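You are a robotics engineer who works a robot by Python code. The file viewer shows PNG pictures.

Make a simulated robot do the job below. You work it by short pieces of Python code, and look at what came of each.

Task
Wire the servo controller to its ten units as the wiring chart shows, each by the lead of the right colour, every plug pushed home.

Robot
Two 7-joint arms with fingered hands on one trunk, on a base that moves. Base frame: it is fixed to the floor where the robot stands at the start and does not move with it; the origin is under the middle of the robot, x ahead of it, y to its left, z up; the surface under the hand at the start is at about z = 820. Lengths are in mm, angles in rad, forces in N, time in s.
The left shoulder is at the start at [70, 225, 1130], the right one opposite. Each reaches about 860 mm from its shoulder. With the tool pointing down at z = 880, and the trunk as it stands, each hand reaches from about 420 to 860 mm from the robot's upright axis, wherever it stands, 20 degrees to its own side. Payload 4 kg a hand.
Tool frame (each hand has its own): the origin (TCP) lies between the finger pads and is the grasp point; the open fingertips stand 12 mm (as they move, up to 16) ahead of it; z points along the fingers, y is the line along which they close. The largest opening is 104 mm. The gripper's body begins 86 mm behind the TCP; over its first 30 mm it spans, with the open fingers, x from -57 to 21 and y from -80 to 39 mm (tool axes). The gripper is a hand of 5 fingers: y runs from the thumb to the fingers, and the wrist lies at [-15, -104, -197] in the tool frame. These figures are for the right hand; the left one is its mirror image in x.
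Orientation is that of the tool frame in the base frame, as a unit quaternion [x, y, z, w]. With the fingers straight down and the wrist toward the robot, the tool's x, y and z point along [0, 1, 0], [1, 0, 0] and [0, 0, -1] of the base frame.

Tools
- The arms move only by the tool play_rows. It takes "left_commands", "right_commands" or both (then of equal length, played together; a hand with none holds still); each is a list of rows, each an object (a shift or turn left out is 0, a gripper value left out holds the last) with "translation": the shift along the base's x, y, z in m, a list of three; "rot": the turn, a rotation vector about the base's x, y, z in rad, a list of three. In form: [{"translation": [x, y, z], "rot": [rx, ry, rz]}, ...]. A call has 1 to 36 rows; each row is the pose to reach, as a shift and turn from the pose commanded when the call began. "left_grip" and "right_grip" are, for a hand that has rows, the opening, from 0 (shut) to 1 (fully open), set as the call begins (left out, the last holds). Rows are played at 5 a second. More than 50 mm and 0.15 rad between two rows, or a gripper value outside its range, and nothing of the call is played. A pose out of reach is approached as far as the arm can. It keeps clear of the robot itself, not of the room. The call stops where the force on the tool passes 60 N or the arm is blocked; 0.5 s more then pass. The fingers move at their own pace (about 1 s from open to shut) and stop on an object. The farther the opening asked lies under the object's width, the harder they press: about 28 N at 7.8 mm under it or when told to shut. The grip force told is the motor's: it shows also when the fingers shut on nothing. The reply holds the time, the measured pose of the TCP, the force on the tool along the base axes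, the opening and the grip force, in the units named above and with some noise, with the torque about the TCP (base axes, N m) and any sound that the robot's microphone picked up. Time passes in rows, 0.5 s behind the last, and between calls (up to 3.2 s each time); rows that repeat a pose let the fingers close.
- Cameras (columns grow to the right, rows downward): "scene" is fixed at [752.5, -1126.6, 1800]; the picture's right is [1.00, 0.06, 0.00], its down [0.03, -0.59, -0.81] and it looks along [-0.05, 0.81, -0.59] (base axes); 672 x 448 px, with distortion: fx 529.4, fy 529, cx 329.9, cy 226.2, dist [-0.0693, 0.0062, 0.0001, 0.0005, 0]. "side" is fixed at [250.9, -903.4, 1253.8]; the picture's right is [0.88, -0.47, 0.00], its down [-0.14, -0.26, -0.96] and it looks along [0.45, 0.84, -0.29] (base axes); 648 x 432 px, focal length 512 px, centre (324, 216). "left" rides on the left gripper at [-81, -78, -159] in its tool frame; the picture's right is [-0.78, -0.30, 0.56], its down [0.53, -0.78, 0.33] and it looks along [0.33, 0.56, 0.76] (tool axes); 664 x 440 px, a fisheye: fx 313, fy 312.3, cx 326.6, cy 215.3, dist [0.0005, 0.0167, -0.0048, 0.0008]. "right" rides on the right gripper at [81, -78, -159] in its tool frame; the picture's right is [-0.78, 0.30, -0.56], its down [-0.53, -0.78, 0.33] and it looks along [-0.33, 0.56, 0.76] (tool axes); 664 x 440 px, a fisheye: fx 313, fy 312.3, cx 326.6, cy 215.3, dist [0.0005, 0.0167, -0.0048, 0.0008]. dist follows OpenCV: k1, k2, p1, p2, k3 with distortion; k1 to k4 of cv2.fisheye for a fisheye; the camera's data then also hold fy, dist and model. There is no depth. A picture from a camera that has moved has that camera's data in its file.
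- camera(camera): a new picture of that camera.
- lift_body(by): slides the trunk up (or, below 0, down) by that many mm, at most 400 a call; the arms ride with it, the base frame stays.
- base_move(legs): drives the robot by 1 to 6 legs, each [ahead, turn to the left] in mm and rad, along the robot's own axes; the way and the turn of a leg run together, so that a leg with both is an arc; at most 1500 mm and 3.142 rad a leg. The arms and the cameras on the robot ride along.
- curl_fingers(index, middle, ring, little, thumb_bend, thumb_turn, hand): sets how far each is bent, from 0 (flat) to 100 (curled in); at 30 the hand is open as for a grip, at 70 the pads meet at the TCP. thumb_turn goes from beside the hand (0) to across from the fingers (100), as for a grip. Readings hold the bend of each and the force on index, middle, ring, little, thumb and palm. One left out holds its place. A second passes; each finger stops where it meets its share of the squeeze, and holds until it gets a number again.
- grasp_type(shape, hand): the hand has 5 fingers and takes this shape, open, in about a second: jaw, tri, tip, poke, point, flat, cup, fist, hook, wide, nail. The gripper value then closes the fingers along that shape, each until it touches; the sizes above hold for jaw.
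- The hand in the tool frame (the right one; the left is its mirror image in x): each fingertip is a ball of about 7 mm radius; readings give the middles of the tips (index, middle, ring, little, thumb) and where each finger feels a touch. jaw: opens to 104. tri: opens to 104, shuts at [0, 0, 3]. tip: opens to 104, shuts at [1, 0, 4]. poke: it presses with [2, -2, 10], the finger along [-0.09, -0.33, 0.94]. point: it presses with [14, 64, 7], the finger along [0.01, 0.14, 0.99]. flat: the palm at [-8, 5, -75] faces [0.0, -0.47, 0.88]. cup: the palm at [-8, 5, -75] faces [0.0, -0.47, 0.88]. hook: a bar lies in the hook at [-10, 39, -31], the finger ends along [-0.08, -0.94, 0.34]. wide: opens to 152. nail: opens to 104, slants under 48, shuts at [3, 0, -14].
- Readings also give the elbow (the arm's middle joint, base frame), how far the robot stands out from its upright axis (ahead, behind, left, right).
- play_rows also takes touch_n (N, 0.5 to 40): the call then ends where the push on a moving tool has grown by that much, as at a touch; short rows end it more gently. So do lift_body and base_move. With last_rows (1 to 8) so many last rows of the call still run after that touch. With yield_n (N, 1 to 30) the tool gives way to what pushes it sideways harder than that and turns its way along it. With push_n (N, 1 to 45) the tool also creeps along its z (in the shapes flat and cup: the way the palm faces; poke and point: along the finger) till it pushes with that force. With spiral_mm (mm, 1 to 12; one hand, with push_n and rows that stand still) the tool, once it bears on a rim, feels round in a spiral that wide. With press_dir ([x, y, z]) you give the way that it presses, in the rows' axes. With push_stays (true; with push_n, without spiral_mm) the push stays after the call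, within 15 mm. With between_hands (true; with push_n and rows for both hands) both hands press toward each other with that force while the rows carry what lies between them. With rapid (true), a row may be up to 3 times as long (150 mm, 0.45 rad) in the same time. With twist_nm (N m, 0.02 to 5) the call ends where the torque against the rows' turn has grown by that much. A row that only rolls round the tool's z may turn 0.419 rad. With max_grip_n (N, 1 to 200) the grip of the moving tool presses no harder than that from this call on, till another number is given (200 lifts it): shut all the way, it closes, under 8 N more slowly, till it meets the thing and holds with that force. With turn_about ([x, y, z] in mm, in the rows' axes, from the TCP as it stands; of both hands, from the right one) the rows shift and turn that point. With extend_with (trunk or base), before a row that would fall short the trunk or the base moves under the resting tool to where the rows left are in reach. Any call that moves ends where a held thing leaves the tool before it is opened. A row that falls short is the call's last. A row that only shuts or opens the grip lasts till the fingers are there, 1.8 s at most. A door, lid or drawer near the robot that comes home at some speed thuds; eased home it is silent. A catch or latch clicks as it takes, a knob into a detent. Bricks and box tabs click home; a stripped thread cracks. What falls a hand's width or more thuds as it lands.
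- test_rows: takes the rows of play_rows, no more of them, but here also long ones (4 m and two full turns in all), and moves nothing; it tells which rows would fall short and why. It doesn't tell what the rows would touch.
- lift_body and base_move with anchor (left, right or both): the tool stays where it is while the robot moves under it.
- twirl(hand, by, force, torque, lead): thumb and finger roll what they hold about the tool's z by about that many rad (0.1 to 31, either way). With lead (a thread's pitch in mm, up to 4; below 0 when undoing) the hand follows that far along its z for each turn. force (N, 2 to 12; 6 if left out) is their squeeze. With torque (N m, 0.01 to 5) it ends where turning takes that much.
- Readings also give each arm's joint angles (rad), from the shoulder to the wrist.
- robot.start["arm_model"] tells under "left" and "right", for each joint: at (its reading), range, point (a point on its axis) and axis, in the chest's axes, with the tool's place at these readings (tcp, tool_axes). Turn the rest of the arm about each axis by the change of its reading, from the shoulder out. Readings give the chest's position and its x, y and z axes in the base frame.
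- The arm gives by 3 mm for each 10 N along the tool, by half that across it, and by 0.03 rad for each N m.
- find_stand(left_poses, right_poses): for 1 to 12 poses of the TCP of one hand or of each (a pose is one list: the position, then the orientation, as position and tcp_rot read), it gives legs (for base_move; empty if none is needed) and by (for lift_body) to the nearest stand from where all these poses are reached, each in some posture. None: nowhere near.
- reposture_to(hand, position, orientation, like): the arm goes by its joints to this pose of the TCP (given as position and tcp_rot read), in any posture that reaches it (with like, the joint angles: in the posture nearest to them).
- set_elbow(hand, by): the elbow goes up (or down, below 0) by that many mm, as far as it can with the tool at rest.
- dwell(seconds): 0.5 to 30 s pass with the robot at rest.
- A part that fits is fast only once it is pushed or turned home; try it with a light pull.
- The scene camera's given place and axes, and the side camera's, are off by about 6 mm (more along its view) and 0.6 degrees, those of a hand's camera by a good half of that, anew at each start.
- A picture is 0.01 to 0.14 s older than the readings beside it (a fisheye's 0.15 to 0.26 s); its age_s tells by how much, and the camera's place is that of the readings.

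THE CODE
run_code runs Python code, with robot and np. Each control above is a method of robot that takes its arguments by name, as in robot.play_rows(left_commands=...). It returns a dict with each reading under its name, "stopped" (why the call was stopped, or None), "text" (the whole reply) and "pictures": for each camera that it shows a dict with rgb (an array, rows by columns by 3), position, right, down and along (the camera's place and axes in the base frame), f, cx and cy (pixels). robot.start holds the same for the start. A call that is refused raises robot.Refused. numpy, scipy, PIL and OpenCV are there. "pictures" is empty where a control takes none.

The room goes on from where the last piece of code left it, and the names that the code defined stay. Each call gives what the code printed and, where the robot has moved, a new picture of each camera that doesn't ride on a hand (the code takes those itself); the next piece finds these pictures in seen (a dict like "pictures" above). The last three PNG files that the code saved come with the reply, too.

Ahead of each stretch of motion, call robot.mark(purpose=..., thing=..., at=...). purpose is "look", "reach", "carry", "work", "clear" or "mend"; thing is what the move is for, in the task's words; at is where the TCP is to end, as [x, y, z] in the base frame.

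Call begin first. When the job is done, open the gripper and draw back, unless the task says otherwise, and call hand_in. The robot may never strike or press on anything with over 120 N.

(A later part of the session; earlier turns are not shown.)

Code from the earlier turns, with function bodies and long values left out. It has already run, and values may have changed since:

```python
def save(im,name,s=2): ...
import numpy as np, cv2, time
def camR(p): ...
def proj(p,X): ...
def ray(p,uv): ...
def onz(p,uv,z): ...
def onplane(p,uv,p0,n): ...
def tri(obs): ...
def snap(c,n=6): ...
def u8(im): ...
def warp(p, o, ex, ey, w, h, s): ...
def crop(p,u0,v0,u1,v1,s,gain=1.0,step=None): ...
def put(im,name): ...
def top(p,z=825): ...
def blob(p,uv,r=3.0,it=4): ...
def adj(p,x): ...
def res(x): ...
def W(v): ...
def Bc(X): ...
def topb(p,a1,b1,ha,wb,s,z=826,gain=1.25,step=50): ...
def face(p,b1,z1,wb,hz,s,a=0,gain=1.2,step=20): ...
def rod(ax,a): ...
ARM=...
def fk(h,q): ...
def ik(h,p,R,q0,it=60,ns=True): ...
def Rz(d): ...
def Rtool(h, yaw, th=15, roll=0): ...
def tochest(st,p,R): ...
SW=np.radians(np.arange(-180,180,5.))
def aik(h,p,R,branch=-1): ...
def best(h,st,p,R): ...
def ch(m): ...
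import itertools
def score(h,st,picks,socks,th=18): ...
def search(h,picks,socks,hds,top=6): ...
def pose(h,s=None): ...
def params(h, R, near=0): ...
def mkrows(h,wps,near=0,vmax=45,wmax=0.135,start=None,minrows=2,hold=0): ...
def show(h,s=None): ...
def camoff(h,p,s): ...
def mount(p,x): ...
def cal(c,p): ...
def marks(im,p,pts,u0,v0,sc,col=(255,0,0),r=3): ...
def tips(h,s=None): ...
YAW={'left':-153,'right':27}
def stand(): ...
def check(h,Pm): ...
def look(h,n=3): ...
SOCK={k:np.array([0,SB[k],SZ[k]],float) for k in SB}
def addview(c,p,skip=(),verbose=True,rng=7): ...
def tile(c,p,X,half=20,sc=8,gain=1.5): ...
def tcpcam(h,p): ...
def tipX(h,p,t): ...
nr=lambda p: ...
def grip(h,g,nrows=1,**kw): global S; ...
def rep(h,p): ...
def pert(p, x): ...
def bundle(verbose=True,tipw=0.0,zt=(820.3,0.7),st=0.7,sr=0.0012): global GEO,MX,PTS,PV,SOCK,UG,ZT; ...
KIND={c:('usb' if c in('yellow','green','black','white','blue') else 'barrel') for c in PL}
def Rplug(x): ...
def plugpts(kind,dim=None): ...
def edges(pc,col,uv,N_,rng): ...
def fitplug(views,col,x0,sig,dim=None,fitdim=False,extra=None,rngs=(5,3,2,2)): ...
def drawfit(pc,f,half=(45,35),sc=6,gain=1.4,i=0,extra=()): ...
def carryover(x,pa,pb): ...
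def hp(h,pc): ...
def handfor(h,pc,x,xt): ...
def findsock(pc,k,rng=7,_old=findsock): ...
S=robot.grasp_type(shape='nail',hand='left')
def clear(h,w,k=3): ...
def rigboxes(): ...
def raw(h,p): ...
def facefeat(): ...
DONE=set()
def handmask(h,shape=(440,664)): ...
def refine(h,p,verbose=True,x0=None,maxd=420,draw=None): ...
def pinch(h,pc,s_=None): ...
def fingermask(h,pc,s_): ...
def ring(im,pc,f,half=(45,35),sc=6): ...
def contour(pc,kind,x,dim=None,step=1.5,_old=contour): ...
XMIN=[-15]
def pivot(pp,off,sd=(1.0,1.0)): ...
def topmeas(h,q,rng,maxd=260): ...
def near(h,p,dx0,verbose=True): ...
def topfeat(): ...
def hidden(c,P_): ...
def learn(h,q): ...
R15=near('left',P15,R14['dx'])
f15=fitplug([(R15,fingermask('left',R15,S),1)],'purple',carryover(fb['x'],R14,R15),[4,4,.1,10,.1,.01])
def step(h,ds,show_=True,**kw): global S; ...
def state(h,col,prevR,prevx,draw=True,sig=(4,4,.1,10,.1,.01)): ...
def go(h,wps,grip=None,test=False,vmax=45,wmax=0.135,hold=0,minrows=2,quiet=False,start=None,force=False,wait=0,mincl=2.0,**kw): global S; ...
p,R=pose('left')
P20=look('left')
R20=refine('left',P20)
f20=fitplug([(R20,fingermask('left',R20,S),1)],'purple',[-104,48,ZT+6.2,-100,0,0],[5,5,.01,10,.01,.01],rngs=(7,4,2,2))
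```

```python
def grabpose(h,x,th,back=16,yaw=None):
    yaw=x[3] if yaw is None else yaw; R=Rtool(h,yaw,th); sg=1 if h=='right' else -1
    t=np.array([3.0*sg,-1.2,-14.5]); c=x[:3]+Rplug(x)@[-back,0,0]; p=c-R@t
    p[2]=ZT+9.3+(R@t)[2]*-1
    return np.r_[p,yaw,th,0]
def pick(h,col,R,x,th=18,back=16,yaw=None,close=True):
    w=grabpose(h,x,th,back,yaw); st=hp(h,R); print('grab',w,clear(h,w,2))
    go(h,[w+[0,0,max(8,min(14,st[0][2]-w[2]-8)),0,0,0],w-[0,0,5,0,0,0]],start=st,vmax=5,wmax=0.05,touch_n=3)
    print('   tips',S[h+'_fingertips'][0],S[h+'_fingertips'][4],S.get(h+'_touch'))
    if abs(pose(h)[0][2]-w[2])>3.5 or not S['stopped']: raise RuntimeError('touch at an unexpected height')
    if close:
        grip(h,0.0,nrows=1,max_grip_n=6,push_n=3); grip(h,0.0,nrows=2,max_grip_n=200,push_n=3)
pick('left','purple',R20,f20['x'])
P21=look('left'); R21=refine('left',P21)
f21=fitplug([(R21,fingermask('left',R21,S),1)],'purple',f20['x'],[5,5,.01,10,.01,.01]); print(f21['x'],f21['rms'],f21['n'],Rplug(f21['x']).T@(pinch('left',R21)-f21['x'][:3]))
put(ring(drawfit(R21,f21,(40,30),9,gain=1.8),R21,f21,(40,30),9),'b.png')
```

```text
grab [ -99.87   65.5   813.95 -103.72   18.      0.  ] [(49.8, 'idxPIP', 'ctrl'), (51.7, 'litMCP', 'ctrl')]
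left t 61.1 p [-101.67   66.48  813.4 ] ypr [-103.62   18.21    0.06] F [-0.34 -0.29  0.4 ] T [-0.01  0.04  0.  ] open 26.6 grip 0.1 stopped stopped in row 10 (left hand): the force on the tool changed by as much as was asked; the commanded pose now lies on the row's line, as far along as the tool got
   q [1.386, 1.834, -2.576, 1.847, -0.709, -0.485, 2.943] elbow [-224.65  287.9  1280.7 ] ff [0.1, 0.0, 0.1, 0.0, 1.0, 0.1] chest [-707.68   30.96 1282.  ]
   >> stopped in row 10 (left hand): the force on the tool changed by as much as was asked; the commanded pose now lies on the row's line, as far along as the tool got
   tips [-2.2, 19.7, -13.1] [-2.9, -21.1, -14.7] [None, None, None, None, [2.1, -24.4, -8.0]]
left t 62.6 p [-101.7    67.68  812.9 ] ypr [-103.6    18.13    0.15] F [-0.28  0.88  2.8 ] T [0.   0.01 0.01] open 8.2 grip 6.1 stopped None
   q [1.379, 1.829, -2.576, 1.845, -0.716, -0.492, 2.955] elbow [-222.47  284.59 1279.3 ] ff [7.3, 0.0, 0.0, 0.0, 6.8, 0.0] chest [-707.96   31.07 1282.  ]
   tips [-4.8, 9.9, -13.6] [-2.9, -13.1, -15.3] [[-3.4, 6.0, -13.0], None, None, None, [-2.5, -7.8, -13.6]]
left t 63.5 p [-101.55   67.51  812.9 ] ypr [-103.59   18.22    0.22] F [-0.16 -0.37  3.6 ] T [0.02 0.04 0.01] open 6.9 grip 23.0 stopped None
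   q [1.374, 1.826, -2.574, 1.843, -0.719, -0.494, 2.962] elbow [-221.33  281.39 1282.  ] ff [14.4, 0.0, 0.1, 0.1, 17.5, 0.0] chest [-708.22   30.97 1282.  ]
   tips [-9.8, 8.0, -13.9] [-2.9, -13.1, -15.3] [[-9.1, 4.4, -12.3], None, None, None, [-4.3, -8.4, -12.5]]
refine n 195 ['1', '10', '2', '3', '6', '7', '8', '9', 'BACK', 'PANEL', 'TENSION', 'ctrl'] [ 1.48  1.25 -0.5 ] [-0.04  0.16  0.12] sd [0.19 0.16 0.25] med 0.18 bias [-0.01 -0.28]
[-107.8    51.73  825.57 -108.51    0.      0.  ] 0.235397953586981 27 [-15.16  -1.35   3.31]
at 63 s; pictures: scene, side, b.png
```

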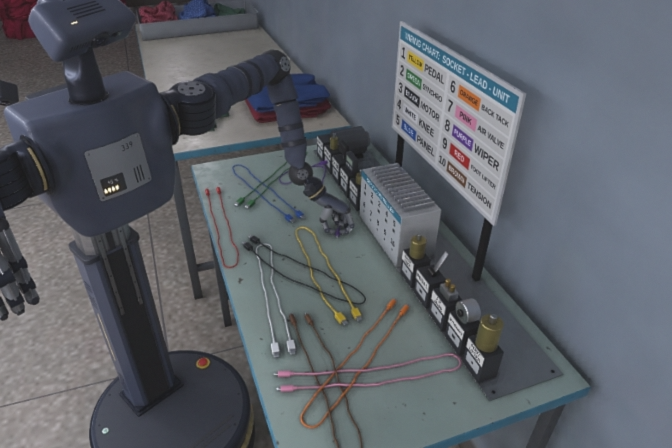

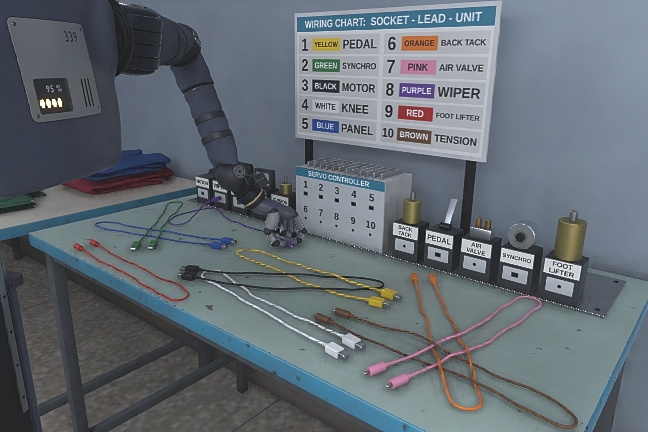

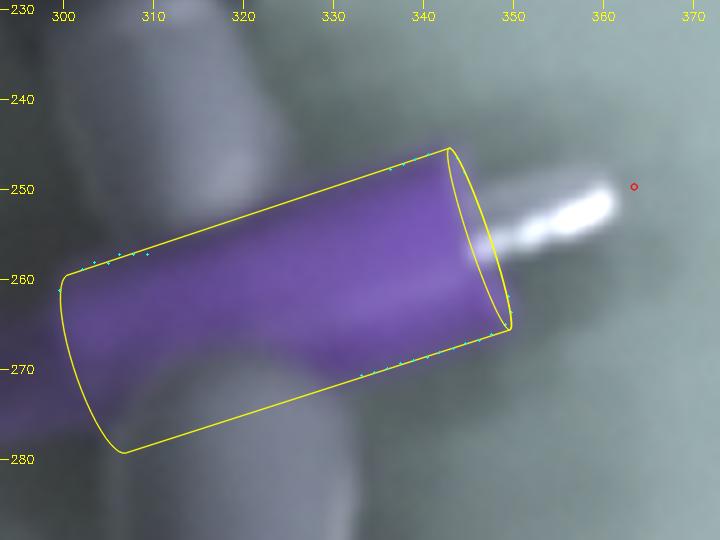

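```python
S=robot.dwell(seconds=0.5); show('left'); print(S['left_fingertips'],S.get('left_touch'))
P22=look('left'); R22=refine('left',P22)
put(crop(R22,260,200,400,330,7,1.7),'b.png')
```

```text
left t 64.0 p [-101.32   67.3   812.7 ] ypr [-103.6    18.13    0.15] F [-0.09 -0.72  4.1 ] T [ 0.06 -0.01  0.01] open 6.1 grip 28.5 stopped None
   q [1.374, 1.824, -2.574, 1.843, -0.719, -0.494, 2.962] elbow [-221.33  281.39 1282.  ] ff [24.9, 0.0, 0.0, 0.0, 25.7, 0.1] chest [-707.96   31.07 1282.  ]
[[-4.4, 7.2, -13.9], [8.5, -2.5, -59.2], [25.0, -4.2, -66.4], [36.5, -4.8, -70.5], [-2.1, -12.0, -15.6]] [[-2.7, 5.4, -13.5], None, None, None, [-2.8, -8.6, -14.2]]
refine n 196 ['1', '10', '2', '3', '6', '7', '8', '9', 'BACK', 'PANEL', 'TENSION', 'ctrl'] [ 1.38  0.82 -0.32] [-0.03  0.14  0.12] sd [0.19 0.16 0.25] med 0.17 bias [ 0.   -0.27]
at 64 s; pictures: scene, side, b.png
```

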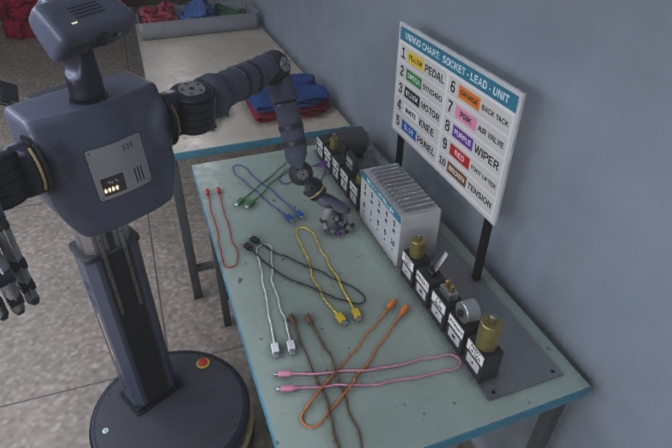

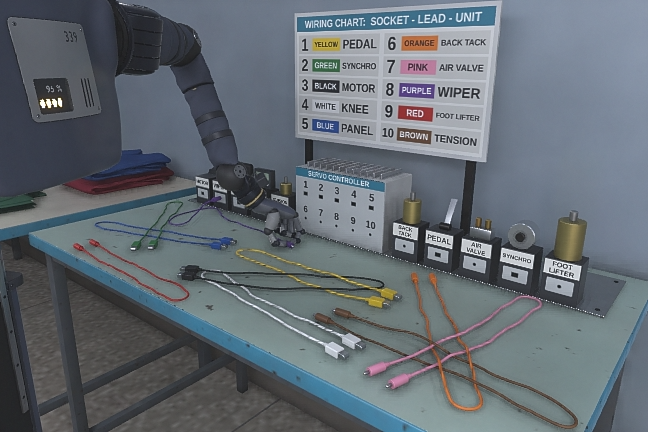

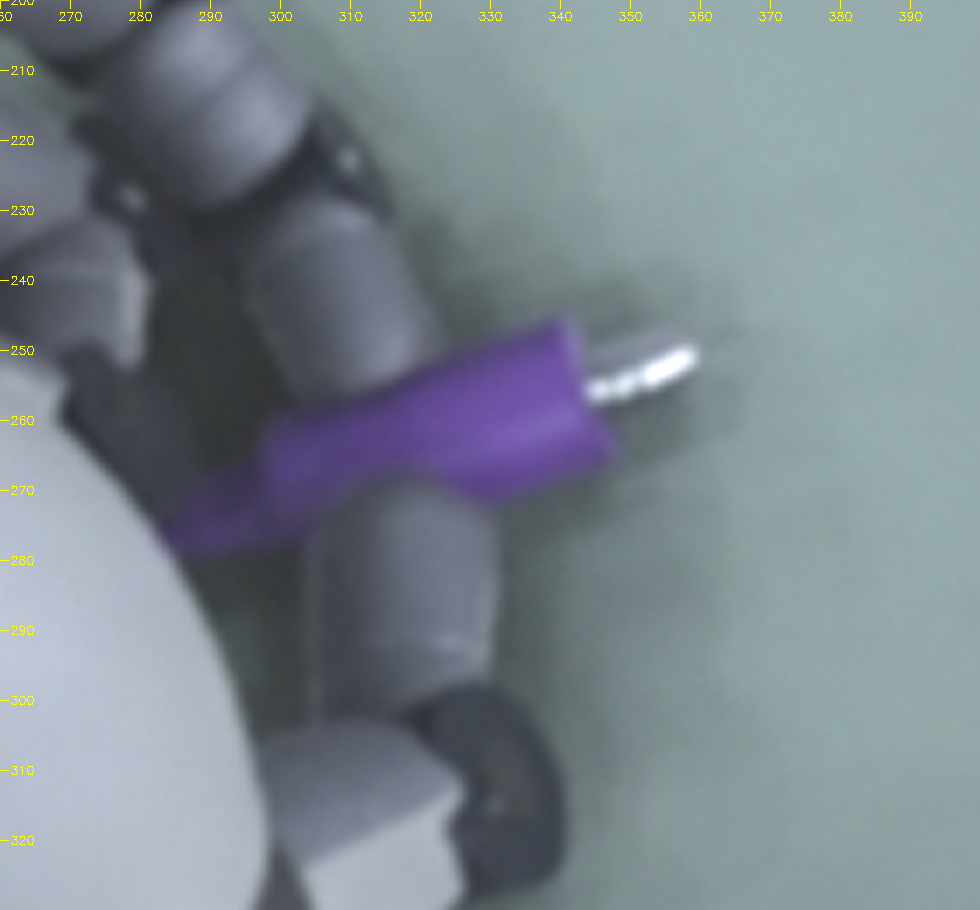

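```python
f22=fitplug([(R22,fingermask('left',R22,S),1)],'purple',f21['x']+[0,1,0,4,0,0],[5,5,.01,10,.01,.01]); print(f22['x'],f22['rms'],f22['n'],Rplug(f22['x']).T@(pinch('left',R22)-f22['x'][:3]))
sk=SOCK['8']; w=handfor('left',R22,f22['x'],[sk[0]-70,sk[1],sk[2],0,0,0]); print(w)
robot.mark(purpose='carry',thing='purple plug to socket 8',at=W(w[:3]+[70,0,0]).tolist())
p,_=pose('left')
go('left',[[p[0],p[1],p[2]+14,-102,18],[-112,25,865,-45,18],w],start=hp('left',R22),hold=3)
def standoff(h,col,Rg,xg,k,side=True):
    P=look(h,3); R=refine(h,P); x0=carryover(xg,Rg,R); kind=KIND[col]
    m=fingermask(h,R,S)
    f=fitplug([(R,m,1)],col,x0,[3,3,.6,10,1.5,.01 if kind=='barrel' else 2]); print('rigid',x0,'\nfit  ',f['x'],'sd',f['sd'],round(f['rms'],2),f['n'],'pinch in plug',Rplug(f['x']).T@(pinch(h,R)-f['x'][:3]),'sock',SOCK[k])
    print('   tips',S[h+'_fingertips'][0],S[h+'_fingertips'][4],S.get(h+'_touch'))
    ims=[ring(drawfit(R,f,(40,30),7,gain=1.7),R,f,(40,30),7)]
    if side:
        for c in ('side','scene'): ims.append(drawfit(cal(c,snap(c,3)),f,(14,15),14,1.5,None))
    put(np.hstack(ims),'b.png'); return R,f
R23,f23=standoff('left','purple',R22,f22['x'],'8')
put(marks(crop(R23,0,0,664,440,1.8,1.3),R23,[W(v) for v in SOCK.values()],0,0,1.8),'a.png')
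```

```text
[-106.82   51.93  825.57 -107.32    0.      0.  ] 0.13360379297175617 24 [-17.08  -1.54   2.59]
[-90.9   -2.72 850.99   3.7   18.14   0.19]
19 left hand would fall short: row 9, 10, 11, 12, 13, 14, 15, 16, 17, 18, 19 (row 9: joint 3, 7 at its end (1 is at the shoulder); short by 4.0 mm and 0.087 rad; another posture of the arm reaches the last pose; with extend_with the robot looks for a place from which the rows are in reach)
left fingertips at the last pose, as now bent (base frame): [[751.0, 115.0, 864.0], [733.0, 95.0, 903.0], [717.0, 85.0, 905.0], [706.0, 78.0, 906.0], [758.0, 96.0, 866.0]] [(405, 0.52), (387, 0.52), (369, 0.47), (355, 0.42), (344, 0.38), (337, 0.35), (335, 0.34), (337, 0.35), (343, 0.37), (352, 0.3), (366, 0.23), (382, 0.19), (401, 0.2), (420, 0.22), (434, 0.24), (441, 0.26)]
Traceback (most recent call last):
  File "code56", line 6, in <module>
    go('left',[[p[0],p[1],p[2]+14,-102,18],[-112,25,865,-45,18],w],start=hp('left',R22),hold=3)
    ~~^^^^^^^^^^^^^^^^^^^^^^^^^^^^^^^^^^^^^^^^^^^^^^^^^^^^^^^^^^^^^^^^^^^^^^^^^^^^^^^^^^^^^^^^^
  File "code53", line 13, in go
    if (bad or cl[0][0]<mincl) and not force: raise RuntimeError('path falls short or is too close; not played')
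                                              ^^^^^^^^^^^^^^^^^^^^^^^^^^^^^^^^^^^^^^^^^^^^^^^^^^^^^^^^^^^^^^^^^^
RuntimeError: path falls short or is too close; not played
at 64 s; pictures: scene, side
```

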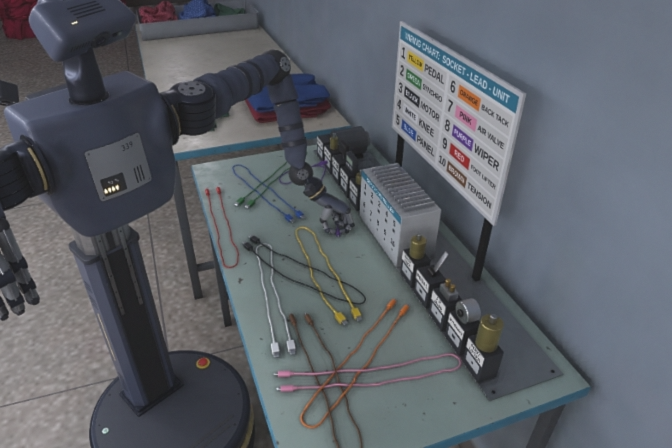

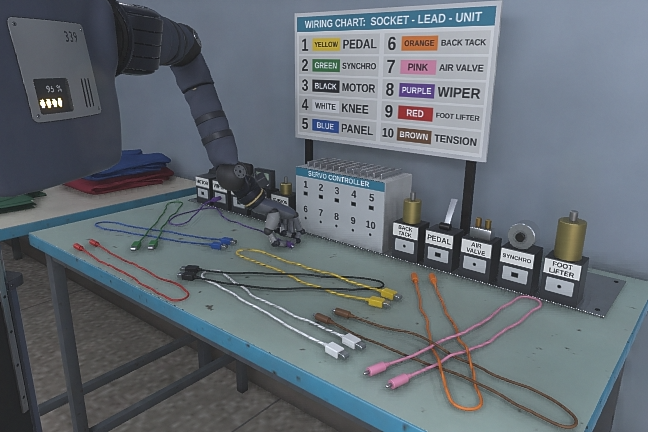

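```python
def swiv(h,ws,st=None,mm=0.12):
    st=st or stand()
    for w in ws:
        w=np.r_[w,np.zeros(6-len(w))]; r=aik(h,*tochest(st,w[:3],Rtool(h,*w[3:])))
        if r is None: print(w,'out of reach'); continue
        Q,m,el,d,wr=r; ok=np.where(m>mm)[0]; runs=np.split(ok,np.where(np.diff(ok)>1)[0]+1) if len(ok) else []
        print(w[:4].round(),'d',int(d),[(int(np.degrees(SW[r_[0]])),int(np.degrees(SW[r_[-1]])),'z',int(el[r_[0],2]+st[3]),int(el[r_[-1],2]+st[3]),'best',int(np.degrees(SW[r_[np.argmax(m[r_])]])),round(float(m[r_].max()),2)) for r_ in runs])
def cursw(h):
    p,R=pose(h); st=stand(); Q,m,el,d,wr=aik(h,*tochest(st,p,R)); e=tochest(st,Bc(S[h+'_elbow']),np.eye(3))[0]; i=np.argmin(np.linalg.norm(el-e,axis=1)); return int(np.degrees(SW[i])),Q[i],{int(np.degrees(s_)):int(z+st[3]) for s_,z in zip(SW,el[:,2]) if 0<=s_<=2.8 and int(round(np.degrees(s_)))%20==0}
print(cursw('left'))
swiv('left',[[p[0],p[1],p[2],-103,18],[-108,45,850,-70,18],[-112,25,865,-45,18],[-100,5,855,-15,18],w,w+[70,0,0,0,0,0]])
```

```text
(150, array([-1.79,  1.32,  0.59,  1.84, -0.72, -0.5 ,  2.97]), {0: 951, 20: 962, 40: 992, 59: 1039, 80: 1097, 100: 1158, 119: 1216, 140: 1263, 160: 1294})
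[-101.   67.  813. -103.] d 417 [(-100, 90, 'z', 1159, 1128, 'best', 45, 0.57), (175, 175, 'z', 1304, 1304, 'best', 175, 0.12)]
[-108.   45.  850.  -70.] d 348 [(-110, -55, 'z', 1208, 1036, 'best', -85, 0.34), (-10, 90, 'z', 959, 1144, 'best', 29, 0.4)]
[-112.   25.  865.  -45.] d 339 [(-115, -95, 'z', 1235, 1169, 'best', -105, 0.23), (-10, 110, 'z', 958, 1219, 'best', 14, 0.36)]
[-100.    5.  855.  -15.] d 396 [(-125, -110, 'z', 1263, 1217, 'best', -115, 0.2), (-25, 14, 'z', 970, 958, 'best', -5, 0.33), (125, 125, 'z', 1263, 1263, 'best', 125, 0.12)]
[-91.  -3. 851.   4.] d 441 [(-125, -100, 'z', 1259, 1182, 'best', -115, 0.23), (-40, -5, 'z', 1002, 958, 'best', -20, 0.27), (110, 125, 'z', 1215, 1259, 'best', 125, 0.23)]
[-21.  -3. 851.   4.] d 494 [(-125, 5, 'z', 1252, 975, 'best', -25, 0.39)]
at 64 s; pictures: none, as the robot has not moved
```

```python
_aik0=aik
wrap=lambda a:(a+np.pi)%(2*np.pi)-np.pi
def aik(h,p,R,branch=-1):
    r=_aik0(h,p,R,branch)
    if r is None: return None
    Q,m,el,d,w=r; A=ARM[h]; Q2=Q.copy(); Q2[:,0]=wrap(Q[:,0]+np.pi); Q2[:,1]=np.pi-Q[:,1]; Q2[:,2]=wrap(Q[:,2]+np.pi)
    m2=np.minimum(Q2-A['rng'][:,0],A['rng'][:,1]-Q2).min(1); k=m2>m; Q[k]=Q2[k]; m=np.maximum(m,m2)
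    return Q,m,el,d,w
print(cursw('left'))
ws=[[p[0],p[1],p[2],-103,18],[-108,45,850,-70,18],[-112,25,865,-45,18],[-100,5,855,-15,18],w,w+[70,0,0,0,0,0]]
swiv('left',ws,mm=0.05)
for w_ in ws:
    w_=np.r_[w_,np.zeros(6-len(w_))]; Q,m,el,d,wr=aik('left',*tochest(stand(),w_[:3],Rtool('left',*w_[3:])))
    print(w_[3]); 
    for i in range(38,66,4): print('  ',int(round(np.degrees(SW[i]))),Q[i],round(m[i],2))
```

```text
(150, array([ 1.35,  1.82, -2.56,  1.84, -0.72, -0.5 ,  2.97]), {0: 951, 20: 962, 40: 992, 59: 1039, 80: 1097, 100: 1158, 119: 1216, 140: 1263, 160: 1294})
[-101.   67.  813. -103.] d 417 [(-180, -175, 'z', 1305, 1304, 'best', -180, 0.19), (-110, 95, 'z', 1188, 1143, 'best', 45, 0.57), (175, 175, 'z', 1304, 1304, 'best', 175, 0.12)]
[-108.   45.  850.  -70.] d 348 [(-180, -180, 'z', 1332, 1332, 'best', -180, 0.06), (-119, 95, 'z', 1238, 1160, 'best', 29, 0.4), (135, 140, 'z', 1277, 1288, 'best', 140, 0.12), (165, 175, 'z', 1325, 1331, 'best', 170, 0.14)]
[-112.   25.  865.  -45.] d 339 [(-125, -85, 'z', 1264, 1134, 'best', -105, 0.23), (-20, 115, 'z', 967, 1235, 'best', 14, 0.36), (145, 160, 'z', 1313, 1336, 'best', 150, 0.13)]
[-100.    5.  855.  -15.] d 396 [(-130, -100, 'z', 1277, 1184, 'best', -115, 0.2), (-35, 29, 'z', 987, 978, 'best', -5, 0.33), (70, 80, 'z', 1082, 1115, 'best', 80, 0.1), (119, 125, 'z', 1249, 1263, 'best', 125, 0.12)]
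[-91.  -3. 851.   4.] d 441 [(-130, -85, 'z', 1272, 1132, 'best', -115, 0.23), (-55, 0, 'z', 1039, 957, 'best', -20, 0.27), (100, 130, 'z', 1182, 1272, 'best', 125, 0.23)]
[-21.  -3. 851.   4.] d 494 [(-125, 14, 'z', 1252, 980, 'best', -25, 0.39), (70, 75, 'z', 1090, 1105, 'best', 75, 0.09)]
-103.0
   10 [-0.14 -0.04  1.3   1.85  0.63 -1.26 -0.32] 0.36
   30 [-0.39  0.06  1.08  1.85  0.74 -1.08 -0.08] 0.46
   50 [-0.62  0.21  0.88  1.85  0.8  -0.88  0.17] 0.53
   70 [-0.82  0.4   0.72  1.85  0.8  -0.67  0.45] 0.33
   90 [-1.01  0.61  0.59  1.85  0.67 -0.48  0.85] 0.14
   110 [-1.2   0.85  0.5   1.85  0.27 -0.34  1.49] -0.05
   130 [ 1.72  2.06 -2.68  1.85 -0.34 -0.35  2.35] -0.12
-70.0
   10 [-0.23 -0.14  1.01  2.12  0.07 -1.17  0.58] 0.26
   30 [-0.46  0.04  0.81  2.12  0.09 -1.14  0.92] 0.4
   50 [-0.66  0.26  0.66  2.12  0.1  -1.12  1.27] 0.4
   70 [-0.84  0.5   0.54  2.12  0.09 -1.09  1.62] 0.31
   90 [-1.02  0.76  0.45  2.12  0.08 -1.06  1.97] 0.14
   110 [-1.22  1.03  0.42  2.12  0.05 -1.04  2.33] -0.06
   130 [ 1.57  1.84 -2.58  2.12  0.02 -1.03  2.7 ] -0.01
-45.0
   10 [-0.25 -0.05  0.72  2.15 -0.38 -1.43  1.28] 0.35
   30 [-0.43  0.19  0.54  2.15 -0.25 -1.53  1.58] 0.36
   50 [-0.57  0.46  0.41  2.15 -0.11 -1.58  1.89] 0.36
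   70 [-0.69  0.74  0.3   2.15  0.05 -1.59  2.2 ] 0.36
   90 [-0.81  1.03  0.2   2.15  0.2  -1.55  2.51] 0.34
   110 [-0.94  1.32  0.14  2.15  0.33 -1.47  2.82] 0.18
   130 [-0.63  1.62 -0.36  2.15  0.44 -1.35  3.11] -0.11
-15.0
   10 [-0.09  0.11  0.51  1.93 -0.59 -1.82  1.84] 0.19
   30 [-0.2   0.36  0.33  1.93 -0.32 -1.95  2.12] 0.06
   50 [-0.28  0.63  0.15  1.93 -0.   -2.    2.43] 0.01
   70 [-0.3   0.91 -0.05  1.93  0.31 -1.95  2.75] 0.06
   90 [-0.19  1.18 -0.35  1.93  0.58 -1.82  3.03] -0.03
   110 [ 0.55  1.39 -1.28  1.93  0.81 -1.63 -3.02] -0.02
   130 [ 1.69  1.27 -2.6   1.93  0.99 -1.4  -2.84] -0.04
3.7031180372190984
   10 [ 0.05  0.19  0.46  1.75 -0.6  -2.02  2.12] -0.01
   30 [-0.05  0.43  0.26  1.75 -0.25 -2.13  2.41] -0.13
   50 [-0.09  0.68  0.05  1.75  0.15 -2.15  2.74] -0.14
   70 [-0.06  0.94 -0.21  1.75  0.52 -2.06  3.04] -0.05
   90 [ 0.15  1.18 -0.63  1.75  0.82 -1.88 -3.01] -0.01
   110 [ 0.88  1.31 -1.56  1.75  1.07 -1.66 -2.85] 0.15
   130 [ 1.62  1.18 -2.5   1.75  1.29 -1.41 -2.75] 0.06
3.7031180372190984
   10 [ 0.19  0.29  0.52  1.51 -0.58 -1.91  2.09] 0.09
   30 [ 0.09  0.5   0.29  1.51 -0.24 -2.01  2.33] -0.0
   50 [ 0.04  0.73  0.06  1.51  0.13 -2.03  2.6 ] -0.02
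   70 [ 0.07  0.96 -0.22  1.51  0.48 -1.95  2.86] 0.06
   90 [ 0.27  1.17 -0.66  1.51  0.79 -1.81  3.06] -0.06
   110 [ 0.88  1.28 -1.5   1.51  1.06 -1.61 -3.07] -0.07
   130 [ 1.55  1.19 -2.4   1.51  1.3  -1.38 -2.98] 0.02
at 64 s; pictures: none, as the robot has not moved
```

```python
for roll in (-45,-35,-25,-15,15,30):
    ww=handfor('left',R22,f22['x'],[sk[0]-70,sk[1],sk[2],0,0,roll]); print('roll',roll,ww,clear('left',ww+[70,0,0,0,0,0],2))
    wps=[[p[0],p[1],p[2]+14,-102,18,0],[-108,35,862,-55,18,roll*.6],ww,ww+[70,0,0,0,0,0]]
    rows,Pm=mkrows('left',wps,YAW['left'],start=hp('left',R22)); print(robot.test_rows(left_commands=rows)['text'].split('\n')[0])
    swiv('left',wps[1:],mm=0.05)
```

```text
roll -45 [-90.9  -11.81 853.92   5.21  14.46 -44.69] [(6.3, 'thIP', 'ctrl'), (9.3, 'tipT', 'ctrl')]
left hand would fall short: row 15, 16, 17, 18, 19 (row 15: joint 3, 7 at its end (1 is at the shoulder); short by 4.0 mm and 0.052 rad; another posture of the arm reaches the last pose; with extend_with the robot looks for a place from which the rows are in reach)
[-108.   35.  862.  -55.] d 380 [(-180, 145, 'z', 1383, 1344, 'best', 50, 0.51), (165, 175, 'z', 1375, 1382, 'best', 170, 0.46)]
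[-91. -12. 854.   5.] d 387 [(-180, -170, 'z', 1371, 1367, 'best', -180, 0.15), (-140, 75, 'z', 1322, 1107, 'best', 45, 0.42), (115, 175, 'z', 1250, 1370, 'best', 145, 0.54)]
[-21. -12. 854.   5.] d 446 [(-180, -175, 'z', 1363, 1363, 'best', -180, 0.13), (-145, 90, 'z', 1327, 1164, 'best', -90, 0.52), (140, 175, 'z', 1317, 1363, 'best', 160, 0.36)]
roll -35 [-90.9  -10.04 852.67   4.51  15.56 -34.73] [(6.3, 'thIP', 'ctrl'), (9.3, 'tipT', 'ctrl')]
left hand would fall short: row 14, 15, 16, 17, 18, 19 (row 14: joint 3, 7 at its end (1 is at the shoulder); short by 5.0 mm and 0.087 rad; another posture of the arm reaches the last pose; with extend_with the robot looks for a place from which the rows are in reach)
[-108.   35.  862.  -55.] d 366 [(-180, -165, 'z', 1380, 1373, 'best', -180, 0.3), (-155, 90, 'z', 1360, 1166, 'best', 35, 0.46), (100, 140, 'z', 1203, 1330, 'best', 125, 0.36), (160, 175, 'z', 1367, 1379, 'best', 175, 0.39)]
[-91. -10. 853.   5.] d 389 [(-180, -175, 'z', 1375, 1374, 'best', -180, 0.11), (-140, 65, 'z', 1326, 1075, 'best', -105, 0.37), (105, 110, 'z', 1219, 1236, 'best', 110, 0.07), (119, 175, 'z', 1269, 1374, 'best', 145, 0.48)]
[-21. -10. 853.   5.] d 447 [(-180, -175, 'z', 1367, 1366, 'best', -180, 0.09), (-145, 80, 'z', 1330, 1131, 'best', -100, 0.48), (135, 175, 'z', 1308, 1366, 'best', 160, 0.25)]
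roll -25 [-90.9   -8.07 851.73   4.08  16.42 -24.75] [(6.3, 'thIP', 'ctrl'), (9.3, 'tipT', 'ctrl')]
left hand would fall short: row 12, 13, 14, 15, 16, 17, 18 (row 12: joint 3, 7 at its end (1 is at the shoulder); short by 5.0 mm and 0.07 rad; another posture of the arm reaches the last pose; with extend_with the robot looks for a place from which the rows are in reach)
[-108.   35.  862.  -55.] d 354 [(-180, -170, 'z', 1374, 1370, 'best', -180, 0.23), (-140, 95, 'z', 1324, 1181, 'best', 14, 0.42), (110, 135, 'z', 1235, 1312, 'best', 125, 0.31), (160, 175, 'z', 1361, 1373, 'best', 170, 0.34)]
[-91.  -8. 852.   4.] d 397 [(-135, 65, 'z', 1312, 1075, 'best', -110, 0.34), (100, 175, 'z', 1200, 1372, 'best', 130, 0.27)]
[-21.  -8. 852.   4.] d 455 [(-140, 75, 'z', 1317, 1114, 'best', -105, 0.45), (130, 175, 'z', 1293, 1363, 'best', 155, 0.16)]
roll -15 [-90.9   -5.98 851.16   3.83  17.15 -14.78] [(6.3, 'thIP', 'ctrl'), (9.3, 'tipT', 'ctrl')]
left hand would fall short: row 11, 12, 13, 14, 15, 16, 17, 18 (row 11: joint 3, 7 at its end (1 is at the shoulder); short by 5.0 mm and 0.105 rad; another posture of the arm reaches the last pose; with extend_with the robot looks for a place from which the rows are in reach)
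[-108.   35.  862.  -55.] d 345 [(-180, -175, 'z', 1364, 1363, 'best', -180, 0.15), (-130, 95, 'z', 1291, 1176, 'best', 14, 0.38), (119, 135, 'z', 1261, 1304, 'best', 125, 0.23), (160, 175, 'z', 1352, 1363, 'best', 170, 0.28)]
[-91.  -6. 851.   4.] d 411 [(-135, 10, 'z', 1305, 958, 'best', -115, 0.29), (55, 59, 'z', 1042, 1057, 'best', 59, 0.1), (100, 119, 'z', 1195, 1262, 'best', 119, 0.23), (150, 155, 'z', 1337, 1346, 'best', 150, 0.06)]
[-21.  -6. 851.   4.] d 467 [(-140, 75, 'z', 1309, 1112, 'best', -110, 0.4)]
roll 15 [-90.9    0.46 851.68   3.84  19.13  15.16] [(-8.0, 'cam', 'fins'), (-8.0, 'lens', 'fins')]
left hand would fall short: row 8, 9, 10, 11, 12, 13, 14, 15, 16, 17 (row 8: joint 3, 7 at its end (1 is at the shoulder); short by 5.0 mm and 0.122 rad; another posture of the arm reaches the last pose; with extend_with the robot looks for a place from which the rows are in reach)
[-108.   35.  862.  -55.] d 338 [(-115, -85, 'z', 1215, 1124, 'best', -100, 0.21), (-10, 125, 'z', 964, 1242, 'best', 20, 0.36)]
[-91.   0. 852.   4.] d 479 [(-115, -90, 'z', 1205, 1132, 'best', -110, 0.17), (-55, -5, 'z', 1034, 961, 'best', -20, 0.27), (105, 135, 'z', 1177, 1254, 'best', 130, 0.19)]
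[-21.   0. 852.   4.] d 528 [(-110, 10, 'z', 1186, 983, 'best', -25, 0.4)]
roll 30 [-90.9    3.36 853.16   4.28  20.28  30.12] [(-19.4, 'cam', 'BACKtop'), (4.0, 'lens', 'ctrl')]
left hand would fall short: row 7 (row 7: joint 3, 7 at its end (1 is at the shoulder); short by 4.0 mm and 0.105 rad; another posture of the arm reaches the last pose; with extend_with the robot looks for a place from which the rows are in reach)
[-108.   35.  862.  -55.] d 346 [(-110, -95, 'z', 1183, 1142, 'best', -105, 0.14), (-5, 119, 'z', 968, 1208, 'best', 25, 0.39)]
[-91.   3. 853.   4.] d 519 [(-105, -5, 'z', 1149, 965, 'best', -25, 0.27), (125, 140, 'z', 1195, 1223, 'best', 135, 0.12)]
[-21.   3. 853.   4.] d 565 [(-100, 5, 'z', 1134, 989, 'best', -29, 0.4)]
at 64 s; pictures: scene, side
```

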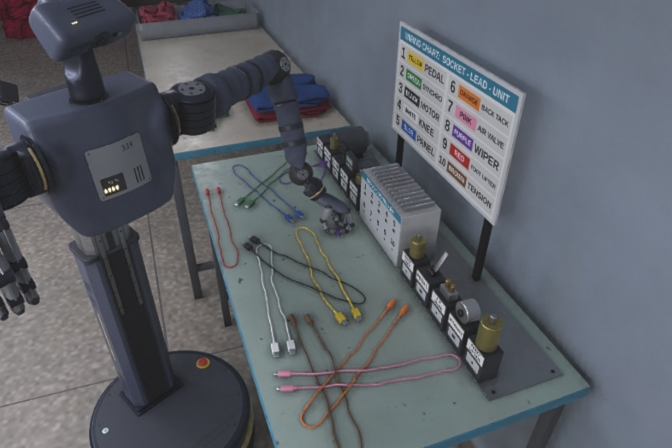

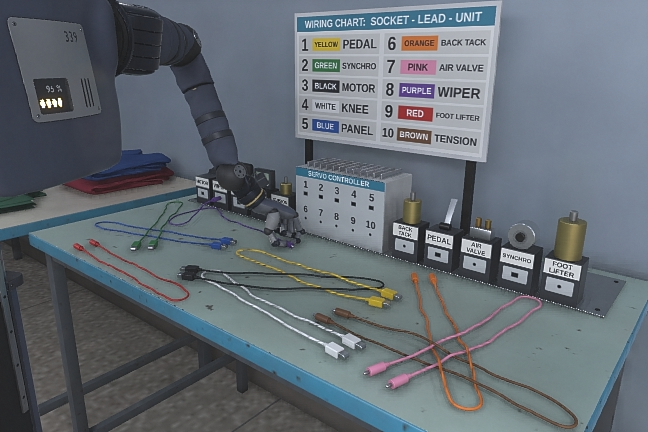

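```python
def passage(h,w,s0=150,s1=0,st=None):
    st=st or stand(); w=np.r_[w,np.zeros(6-len(w))]; r=aik(h,*tochest(st,w[:3],Rtool(h,*w[3:])))
    if r is None: return -9,None
    Q,m,el,d,wr=r; i=np.where((np.degrees(SW)>=s1-1)&(np.degrees(SW)<=s0+1))[0]
    return m[i].min(),np.abs(np.diff(Q[i],axis=0)).max(),abs(Q[i,1]-np.pi/2).min()
out=[]
for a,b,z,yw,ro in itertools.product([-100,-120,-140],[50,25,0,-25],[850,880,910],[-90,-75,-60,-50],[0,-15]):
    r=passage('left',[a,b,z,yw,18,ro]); out.append((round(r[0],2),round(r[1],2),round(r[2],2),a,b,z,yw,ro))
out=[o for o in out if o[1]<1]; out.sort(reverse=True)
for o in out[:25]: print([float(v) for v in o])
```

```text
at 64 s; pictures: none, as the robot has not moved
```

```python
for w_ in ([-108,35,862,-55,18,0],[-108,35,862,-55,18,-27],[-120,0,880,-75,18,0],[-120,-40,900,-75,18,0]):
    Q,m,el,d,wr=aik('left',*tochest(stand(),w_[:3],Rtool('left',*w_[3:]))); print(w_,d)
    for i in range(54,72,1): print('  ',int(round(np.degrees(SW[i]))),Q[i],round(m[i],2))
```

```text
[-108, 35, 862, -55, 18, 0] 338.466178941064
   90 [-0.93  0.92  0.34  2.16  0.12 -1.37  2.29] 0.22
   95 [-0.97  0.99  0.33  2.16  0.14 -1.36  2.37] 0.18
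   100 [-1.02  1.06  0.32  2.16  0.16 -1.34  2.45] 0.13
   105 [-1.07  1.13  0.32  2.16  0.18 -1.33  2.53] 0.08
   110 [-1.13  1.2   0.33  2.16  0.2  -1.32  2.61] 0.02
   115 [-1.21  1.27  0.36  2.16  0.21 -1.3   2.69] -0.06
   120 [ 1.83  1.8  -2.72  2.16  0.23 -1.28  2.77] -0.16
   125 [ 1.65  1.74 -2.6   2.16  0.24 -1.26  2.86] -0.03
   130 [ 1.3   1.68 -2.29  2.16  0.25 -1.25  2.94] 0.07
   135 [ 0.54  1.65 -1.58  2.16  0.26 -1.23  3.02] -0.01
   140 [ 2.91  1.46  2.28  2.16  0.27 -1.2   3.1 ] -0.1
   145 [ 2.55  1.41  2.59  2.16  0.28 -1.18 -3.1 ] -0.1
   150 [-0.77  1.8  -0.42  2.16  0.28 -1.16 -3.02] -0.02
   155 [-0.87  1.87 -0.36  2.16  0.29 -1.14 -2.94] 0.06
   160 [-0.95  1.94 -0.33  2.16  0.29 -1.12 -2.85] 0.15
   165 [-1.01  2.01 -0.32  2.16  0.29 -1.09 -2.77] 0.14
   170 [-1.06  2.08 -0.32  2.16  0.29 -1.07 -2.68] 0.09
   175 [-1.11  2.15 -0.33  2.16  0.28 -1.05 -2.6 ] 0.04
[-108, 35, 862, -55, 18, -27] 380.15601903340064
   90 [-1.05  0.87  0.67  2.    0.81 -1.07  1.93] 0.1
   95 [ 2.02  2.22 -2.47  2.    0.82 -1.01  1.99] 0.09
   100 [ 1.94  2.16 -2.46  2.    0.83 -0.96  2.05] 0.11
   105 [ 1.85  2.1  -2.44  2.    0.83 -0.9   2.11] 0.13
   110 [ 1.76  2.05 -2.4   2.    0.84 -0.85  2.18] 0.16
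   115 [ 1.64  2.   -2.35  2.    0.83 -0.79  2.25] 0.21
   120 [ 1.51  1.95 -2.28  2.    0.82 -0.73  2.32] 0.29
   125 [ 1.35  1.91 -2.18  2.    0.81 -0.68  2.4 ] 0.39
   130 [ 1.16  1.87 -2.04  2.    0.78 -0.63  2.49] 0.51
   135 [ 0.92  1.84 -1.87  2.    0.75 -0.57  2.59] 0.42
   140 [ 0.66  1.83 -1.66  2.    0.7  -0.52  2.7 ] 0.31
   145 [ 0.38  1.83 -1.44  2.    0.63 -0.48  2.82] 0.18
   150 [ 0.11  1.85 -1.24  2.    0.55 -0.44  2.96] 0.04
   155 [ 3.03  1.27  2.07  2.    0.44 -0.4   3.13] -0.12
   160 [ 2.84  1.23  2.2   2.    0.31 -0.37 -2.97] 0.03
   165 [ 2.68  1.18  2.29  2.    0.16 -0.35 -2.76] 0.24
   170 [-0.59  2.01 -0.78  2.   -0.   -0.35 -2.54] 0.46
   175 [-0.7   2.06 -0.73  2.   -0.16 -0.35 -2.32] 0.45
[-120, 0, 880, -75, 18, 0] 322.61056130338136
   90 [-1.    0.89  0.43  2.21  0.13 -1.15  2.  ] 0.15
   95 [-1.06  0.96  0.43  2.21  0.13 -1.14  2.09] 0.09
   100 [-1.12  1.03  0.44  2.21  0.12 -1.13  2.17] 0.04
   105 [-1.18  1.1   0.46  2.21  0.12 -1.12  2.26] -0.03
   110 [ 1.88  1.98 -2.66  2.21  0.12 -1.11  2.35] -0.09
   115 [ 1.78  1.91 -2.61  2.21  0.11 -1.1   2.44] -0.04
   120 [ 1.64  1.85 -2.52  2.21  0.11 -1.09  2.53] 0.05
   125 [ 1.44  1.79 -2.37  2.21  0.1  -1.09  2.62] 0.2
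   130 [ 1.13  1.74 -2.11  2.21  0.09 -1.08  2.71] 0.29
   135 [ 0.67  1.72 -1.7   2.21  0.08 -1.07  2.8 ] 0.2
   140 [ 0.16  1.72 -1.23  2.21  0.07 -1.07  2.89] 0.11
   145 [ 2.91  1.38  2.25  2.21  0.06 -1.06  2.98] 0.02
   150 [ 2.66  1.33  2.45  2.21  0.05 -1.06  3.07] -0.07
   155 [ 2.5   1.27  2.57  2.21  0.04 -1.05 -3.12] -0.11
   160 [-0.76  1.94 -0.51  2.21  0.03 -1.05 -3.02] -0.02
   165 [-0.85  2.01 -0.47  2.21  0.02 -1.05 -2.93] 0.07
   170 [-0.93  2.08 -0.45  2.21  0.01 -1.05 -2.84] 0.16
   175 [-0.99  2.14 -0.44  2.21 -0.   -1.05 -2.75] 0.16
[-120, -40, 900, -75, 18, 0] 315.14184369606255
   90 [-0.91  1.05  0.36  2.24  0.19 -1.28  2.1 ] 0.25
   95 [-0.96  1.12  0.36  2.24  0.2  -1.26  2.18] 0.19
   100 [-1.03  1.19  0.38  2.24  0.21 -1.24  2.27] 0.12
   105 [-1.12  1.26  0.43  2.24  0.21 -1.23  2.35] 0.03
   110 [ 1.89  1.81 -2.64  2.24  0.22 -1.21  2.43] -0.07
   115 [ 1.69  1.75 -2.48  2.24  0.22 -1.19  2.52] 0.09
   120 [ 1.31  1.69 -2.15  2.24  0.22 -1.17  2.6 ] 0.27
   125 [ 0.65  1.67 -1.54  2.24  0.22 -1.16  2.69] 0.27
   130 [ 0.02  1.7  -0.95  2.24  0.22 -1.14  2.78] 0.23
   135 [-0.34  1.75 -0.64  2.24  0.22 -1.12  2.86] 0.14
   140 [-0.53  1.82 -0.49  2.24  0.21 -1.1   2.95] 0.05
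   145 [-0.65  1.89 -0.42  2.24  0.2  -1.09  3.04] -0.04
   150 [-0.74  1.96 -0.38  2.24  0.2  -1.07  3.13] -0.13
   155 [-0.8   2.03 -0.36  2.24  0.19 -1.06 -3.06] -0.06
   160 [-0.86  2.1  -0.35  2.24  0.17 -1.04 -2.97] 0.03
   165 [-0.91  2.17 -0.36  2.24  0.16 -1.03 -2.88] 0.12
   170 [-0.95  2.24 -0.36  2.24  0.14 -1.02 -2.79] 0.2
   175 [-1.    2.31 -0.37  2.24  0.13 -1.01 -2.69] 0.16
at 64 s; pictures: none, as the robot has not moved
```

```python
rng_=np.random.default_rng(0); st22=hp('left',R22); found=[]; t=time.time()
for i in range(400):
    b1=rng_.uniform(-120,30); a1=rng_.uniform(-170,-105); z1=rng_.uniform(855,910); y1=rng_.uniform(-95,-35); r1=rng_.uniform(0,35)
    b2=rng_.uniform(-100,0); y2=rng_.uniform(y1,0); r2=rng_.uniform(0,30)
    wps=[[p[0],p[1],p[2]+14,-102,18,0],[a1,b1,z1,y1,18,r1],[(a1-91)/2,b2,(z1+851)/2,y2,18,r2],w,w+[70,0,0,0,0,0]]
    rows,Pm=mkrows('left',wps,YAW['left'],start=st22)
    if len(rows)>33: continue
    tx=robot.test_rows(left_commands=rows)['text']
    if 'short' not in tx: found.append((len(rows),np.linalg.norm(np.diff(Pm[:,:3],axis=0),axis=1).sum(),wps))
    if time.time()-t>200: break
print(i,len(found),time.time()-t)
found.sort(key=lambda f:f[1]+10*f[0])
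for f in found[:8]: print(f[0],round(f[1]),np.round(f[2][1]),np.round(f[2][2]))
```

```text
399 4 133.52338671684265
19 293 [-159.  -13.  877.  -40.   18.   20.] [-125.  -42.  864.  -33.   18.   16.]
21 282 [-159.   -8.  893.  -74.   18.   32.] [-125.  -25.  872.  -53.   18.   28.]
23 304 [-156.  -23.  862.  -87.   18.   32.] [-124.  -60.  857.  -16.   18.   27.]
21 352 [-155.  -74.  891.  -79.   18.   30.] [-123.  -73.  871.  -26.   18.   17.]
at 64 s; pictures: scene, side
```

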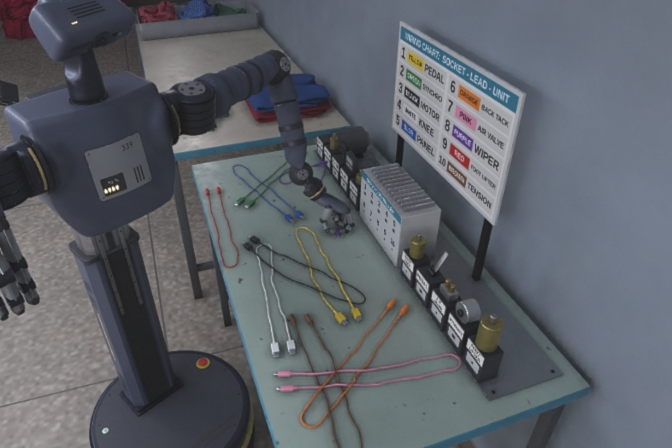

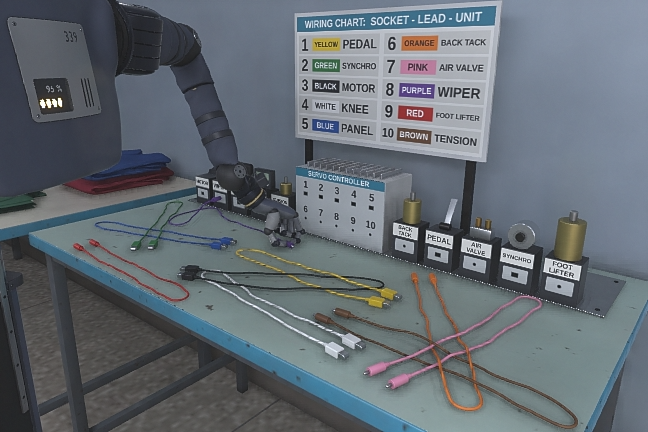

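```python
def sim(h,Pm,q0,st=None,sub=3):
    st=st or stand(); q=np.array(q0,float); out=[]; prev=Pm[0]
    for w_ in Pm:
        for f in np.arange(1,sub+1)/sub:
            ww=prev+(w_-prev)*f; q,e,m,pts=ik(h,*tochest(st,ww[:3],Rtool(h,*ww[3:])),q,it=4,ns=False)
        prev=w_; out.append((q.copy(),e,pts[3][2]+st[3]))
    return out
for M in ([-160,-13,880,-40,18,20],[-160,-40,890,-70,18,20],[-170,-80,890,-70,18,0],[-180,-120,890,-60,18,0],[-190,-40,890,-50,18,0]):
    rows,Pm=mkrows('left',[[p[0],p[1],p[2]+14,-102,18,0],M],YAW['left'],start=st22); o=sim('left',Pm,S['left_joint angles'])
    print(M,robot.test_rows(left_commands=rows)['text'].split('\n')[0][:110])
    for q,e,z in o[2::3]+[o[-1]]: print('   ',q,round(e),round(z))
    Q,m,el,d,wr=aik('left',*tochest(stand(),M[:3],Rtool('left',*M[3:])))
    print('   sw',[(int(round(np.degrees(SW[i]))),round(Q[i,0],1),round(Q[i,1],1),round(m[i],2)) for i in range(36,66,3)].__str__().replace('np.float64',''))
```

```text
[-160, -13, 880, -40, 18, 20] left hand would fall short: row 7 (row 7: joint 7 at its end (1 is at the shoulder); short by 4.0 mm and 0.035
    [ 1.22  1.88 -2.35  2.08 -0.3  -0.77  2.74] 0 1299
    [ 1.3   1.64 -2.42  2.25 -0.02 -1.41  2.93] 0 1270
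    [ 0.9   1.3  -1.89  2.19  0.4  -1.91  3.  ] 57 1210
    [ 0.51  1.2  -1.39  2.13  0.4  -2.01  3.  ] 60 1164
   sw [(0, (-0.3), (-0.1), (0.31)), (15, (-0.4), (0.1), (0.29)), (30, (-0.4), (0.3), (0.12)), (45, (-0.4), (0.6), (-0.02)), (60, (-0.3), (0.8), (-0.12)), (75, (-0.2), (1.0), (-0.16)), (90, (0.2), (1.1), (-0.13)), (105, (0.7), (1.2), (-0.1)), (120, (1.3), (1.1), (0.08)), (135, (1.5), (0.9), (-0.08))]
[-160, -40, 890, -70, 18, 20] every row is in reach
    [ 1.22  1.88 -2.34  2.13 -0.33 -0.82  2.71] 0 1299
    [ 1.28  1.45 -2.43  2.29 -0.07 -1.62  2.93] 0 1252
    [ 1.2   1.27 -2.33  2.27  0.09 -1.84  3.  ] 8 1229
   sw [(0, (-0.4), (-0.2), (0.17)), (15, (-0.5), (-0.0), (0.24)), (30, (-0.6), (0.2), (0.24)), (45, (-0.6), (0.4), (0.24)), (60, (-0.6), (0.7), (0.24)), (75, (-0.6), (0.9), (0.24)), (90, (-0.5), (1.1), (0.24)), (105, (-0.1), (1.3), (0.18)), (120, (0.9), (1.3), (0.09)), (135, (1.4), (1.2), (-0.12))]
[-170, -80, 890, -70, 18, 0] every row is in reach
    [ 1.17  1.84 -2.23  2.15 -0.16 -0.8   2.64] 0 1300
    [ 1.26  1.5  -2.16  2.3   0.24 -1.39  2.81] 0 1259
    [ 1.27  1.44 -2.15  2.29  0.29 -1.45  2.85] 0 1254
   sw [(0, (-0.2), (-0.1), (0.22)), (15, (-0.3), (0.1), (0.22)), (30, (-0.4), (0.3), (0.22)), (45, (-0.5), (0.5), (0.22)), (60, (-0.5), (0.7), (0.22)), (75, (-0.5), (1.0), (0.22)), (90, (-0.5), (1.2), (0.22)), (105, (-0.1), (1.4), (0.22)), (120, (1.5), (1.4), (0.1)), (135, (-1.2), (1.9), (-0.13))]
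[-180, -120, 890, -60, 18, 0] every row is in reach
    [ 1.17  1.85 -2.23  2.14 -0.15 -0.8   2.64] 0 1300
    [ 1.28  1.41 -2.14  2.27  0.34 -1.47  2.89] 0 1252
    [ 1.28  1.23 -2.07  2.22  0.52 -1.61  3.  ] 5 1237
   sw [(0, (-0.2), (-0.1), (0.3)), (15, (-0.2), (0.2), (0.3)), (30, (-0.3), (0.4), (0.24)), (45, (-0.2), (0.6), (0.18)), (60, (-0.2), (0.8), (0.17)), (75, (-0.0), (1.1), (0.2)), (90, (0.3), (1.2), (0.26)), (105, (1.1), (1.3), (0.06)), (120, (1.6), (1.1), (-0.13)), (135, (-1.3), (2.2), (-0.17))]
[-190, -40, 890, -50, 18, 0] left hand would fall short: row 7 (row 7: joint 7 at its end (1 is at the shoulder); short by 4.0 mm and 0.017
    [ 1.17  1.89 -2.27  2.13 -0.21 -0.76  2.68] 0 1305
    [ 1.26  1.65 -2.25  2.34  0.17 -1.37  2.89] 0 1273
    [ 1.08  1.4  -1.97  2.34  0.46 -1.67  3.  ] 52 1240
    [ 1.08  1.4  -1.97  2.34  0.46 -1.67  3.  ] 52 1240
   sw [(0, (-0.3), (-0.1), (0.18)), (15, (-0.4), (0.1), (0.18)), (30, (-0.5), (0.3), (0.18)), (45, (-0.5), (0.5), (0.18)), (60, (-0.5), (0.8), (0.15)), (75, (-0.5), (1.0), (0.15)), (90, (-0.3), (1.2), (0.18)), (105, (0.3), (1.4), (-0.03)), (120, (1.5), (1.3), (-0.03)), (135, (-1.3), (2.0), (-0.17))]
at 64 s; pictures: scene, side
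```

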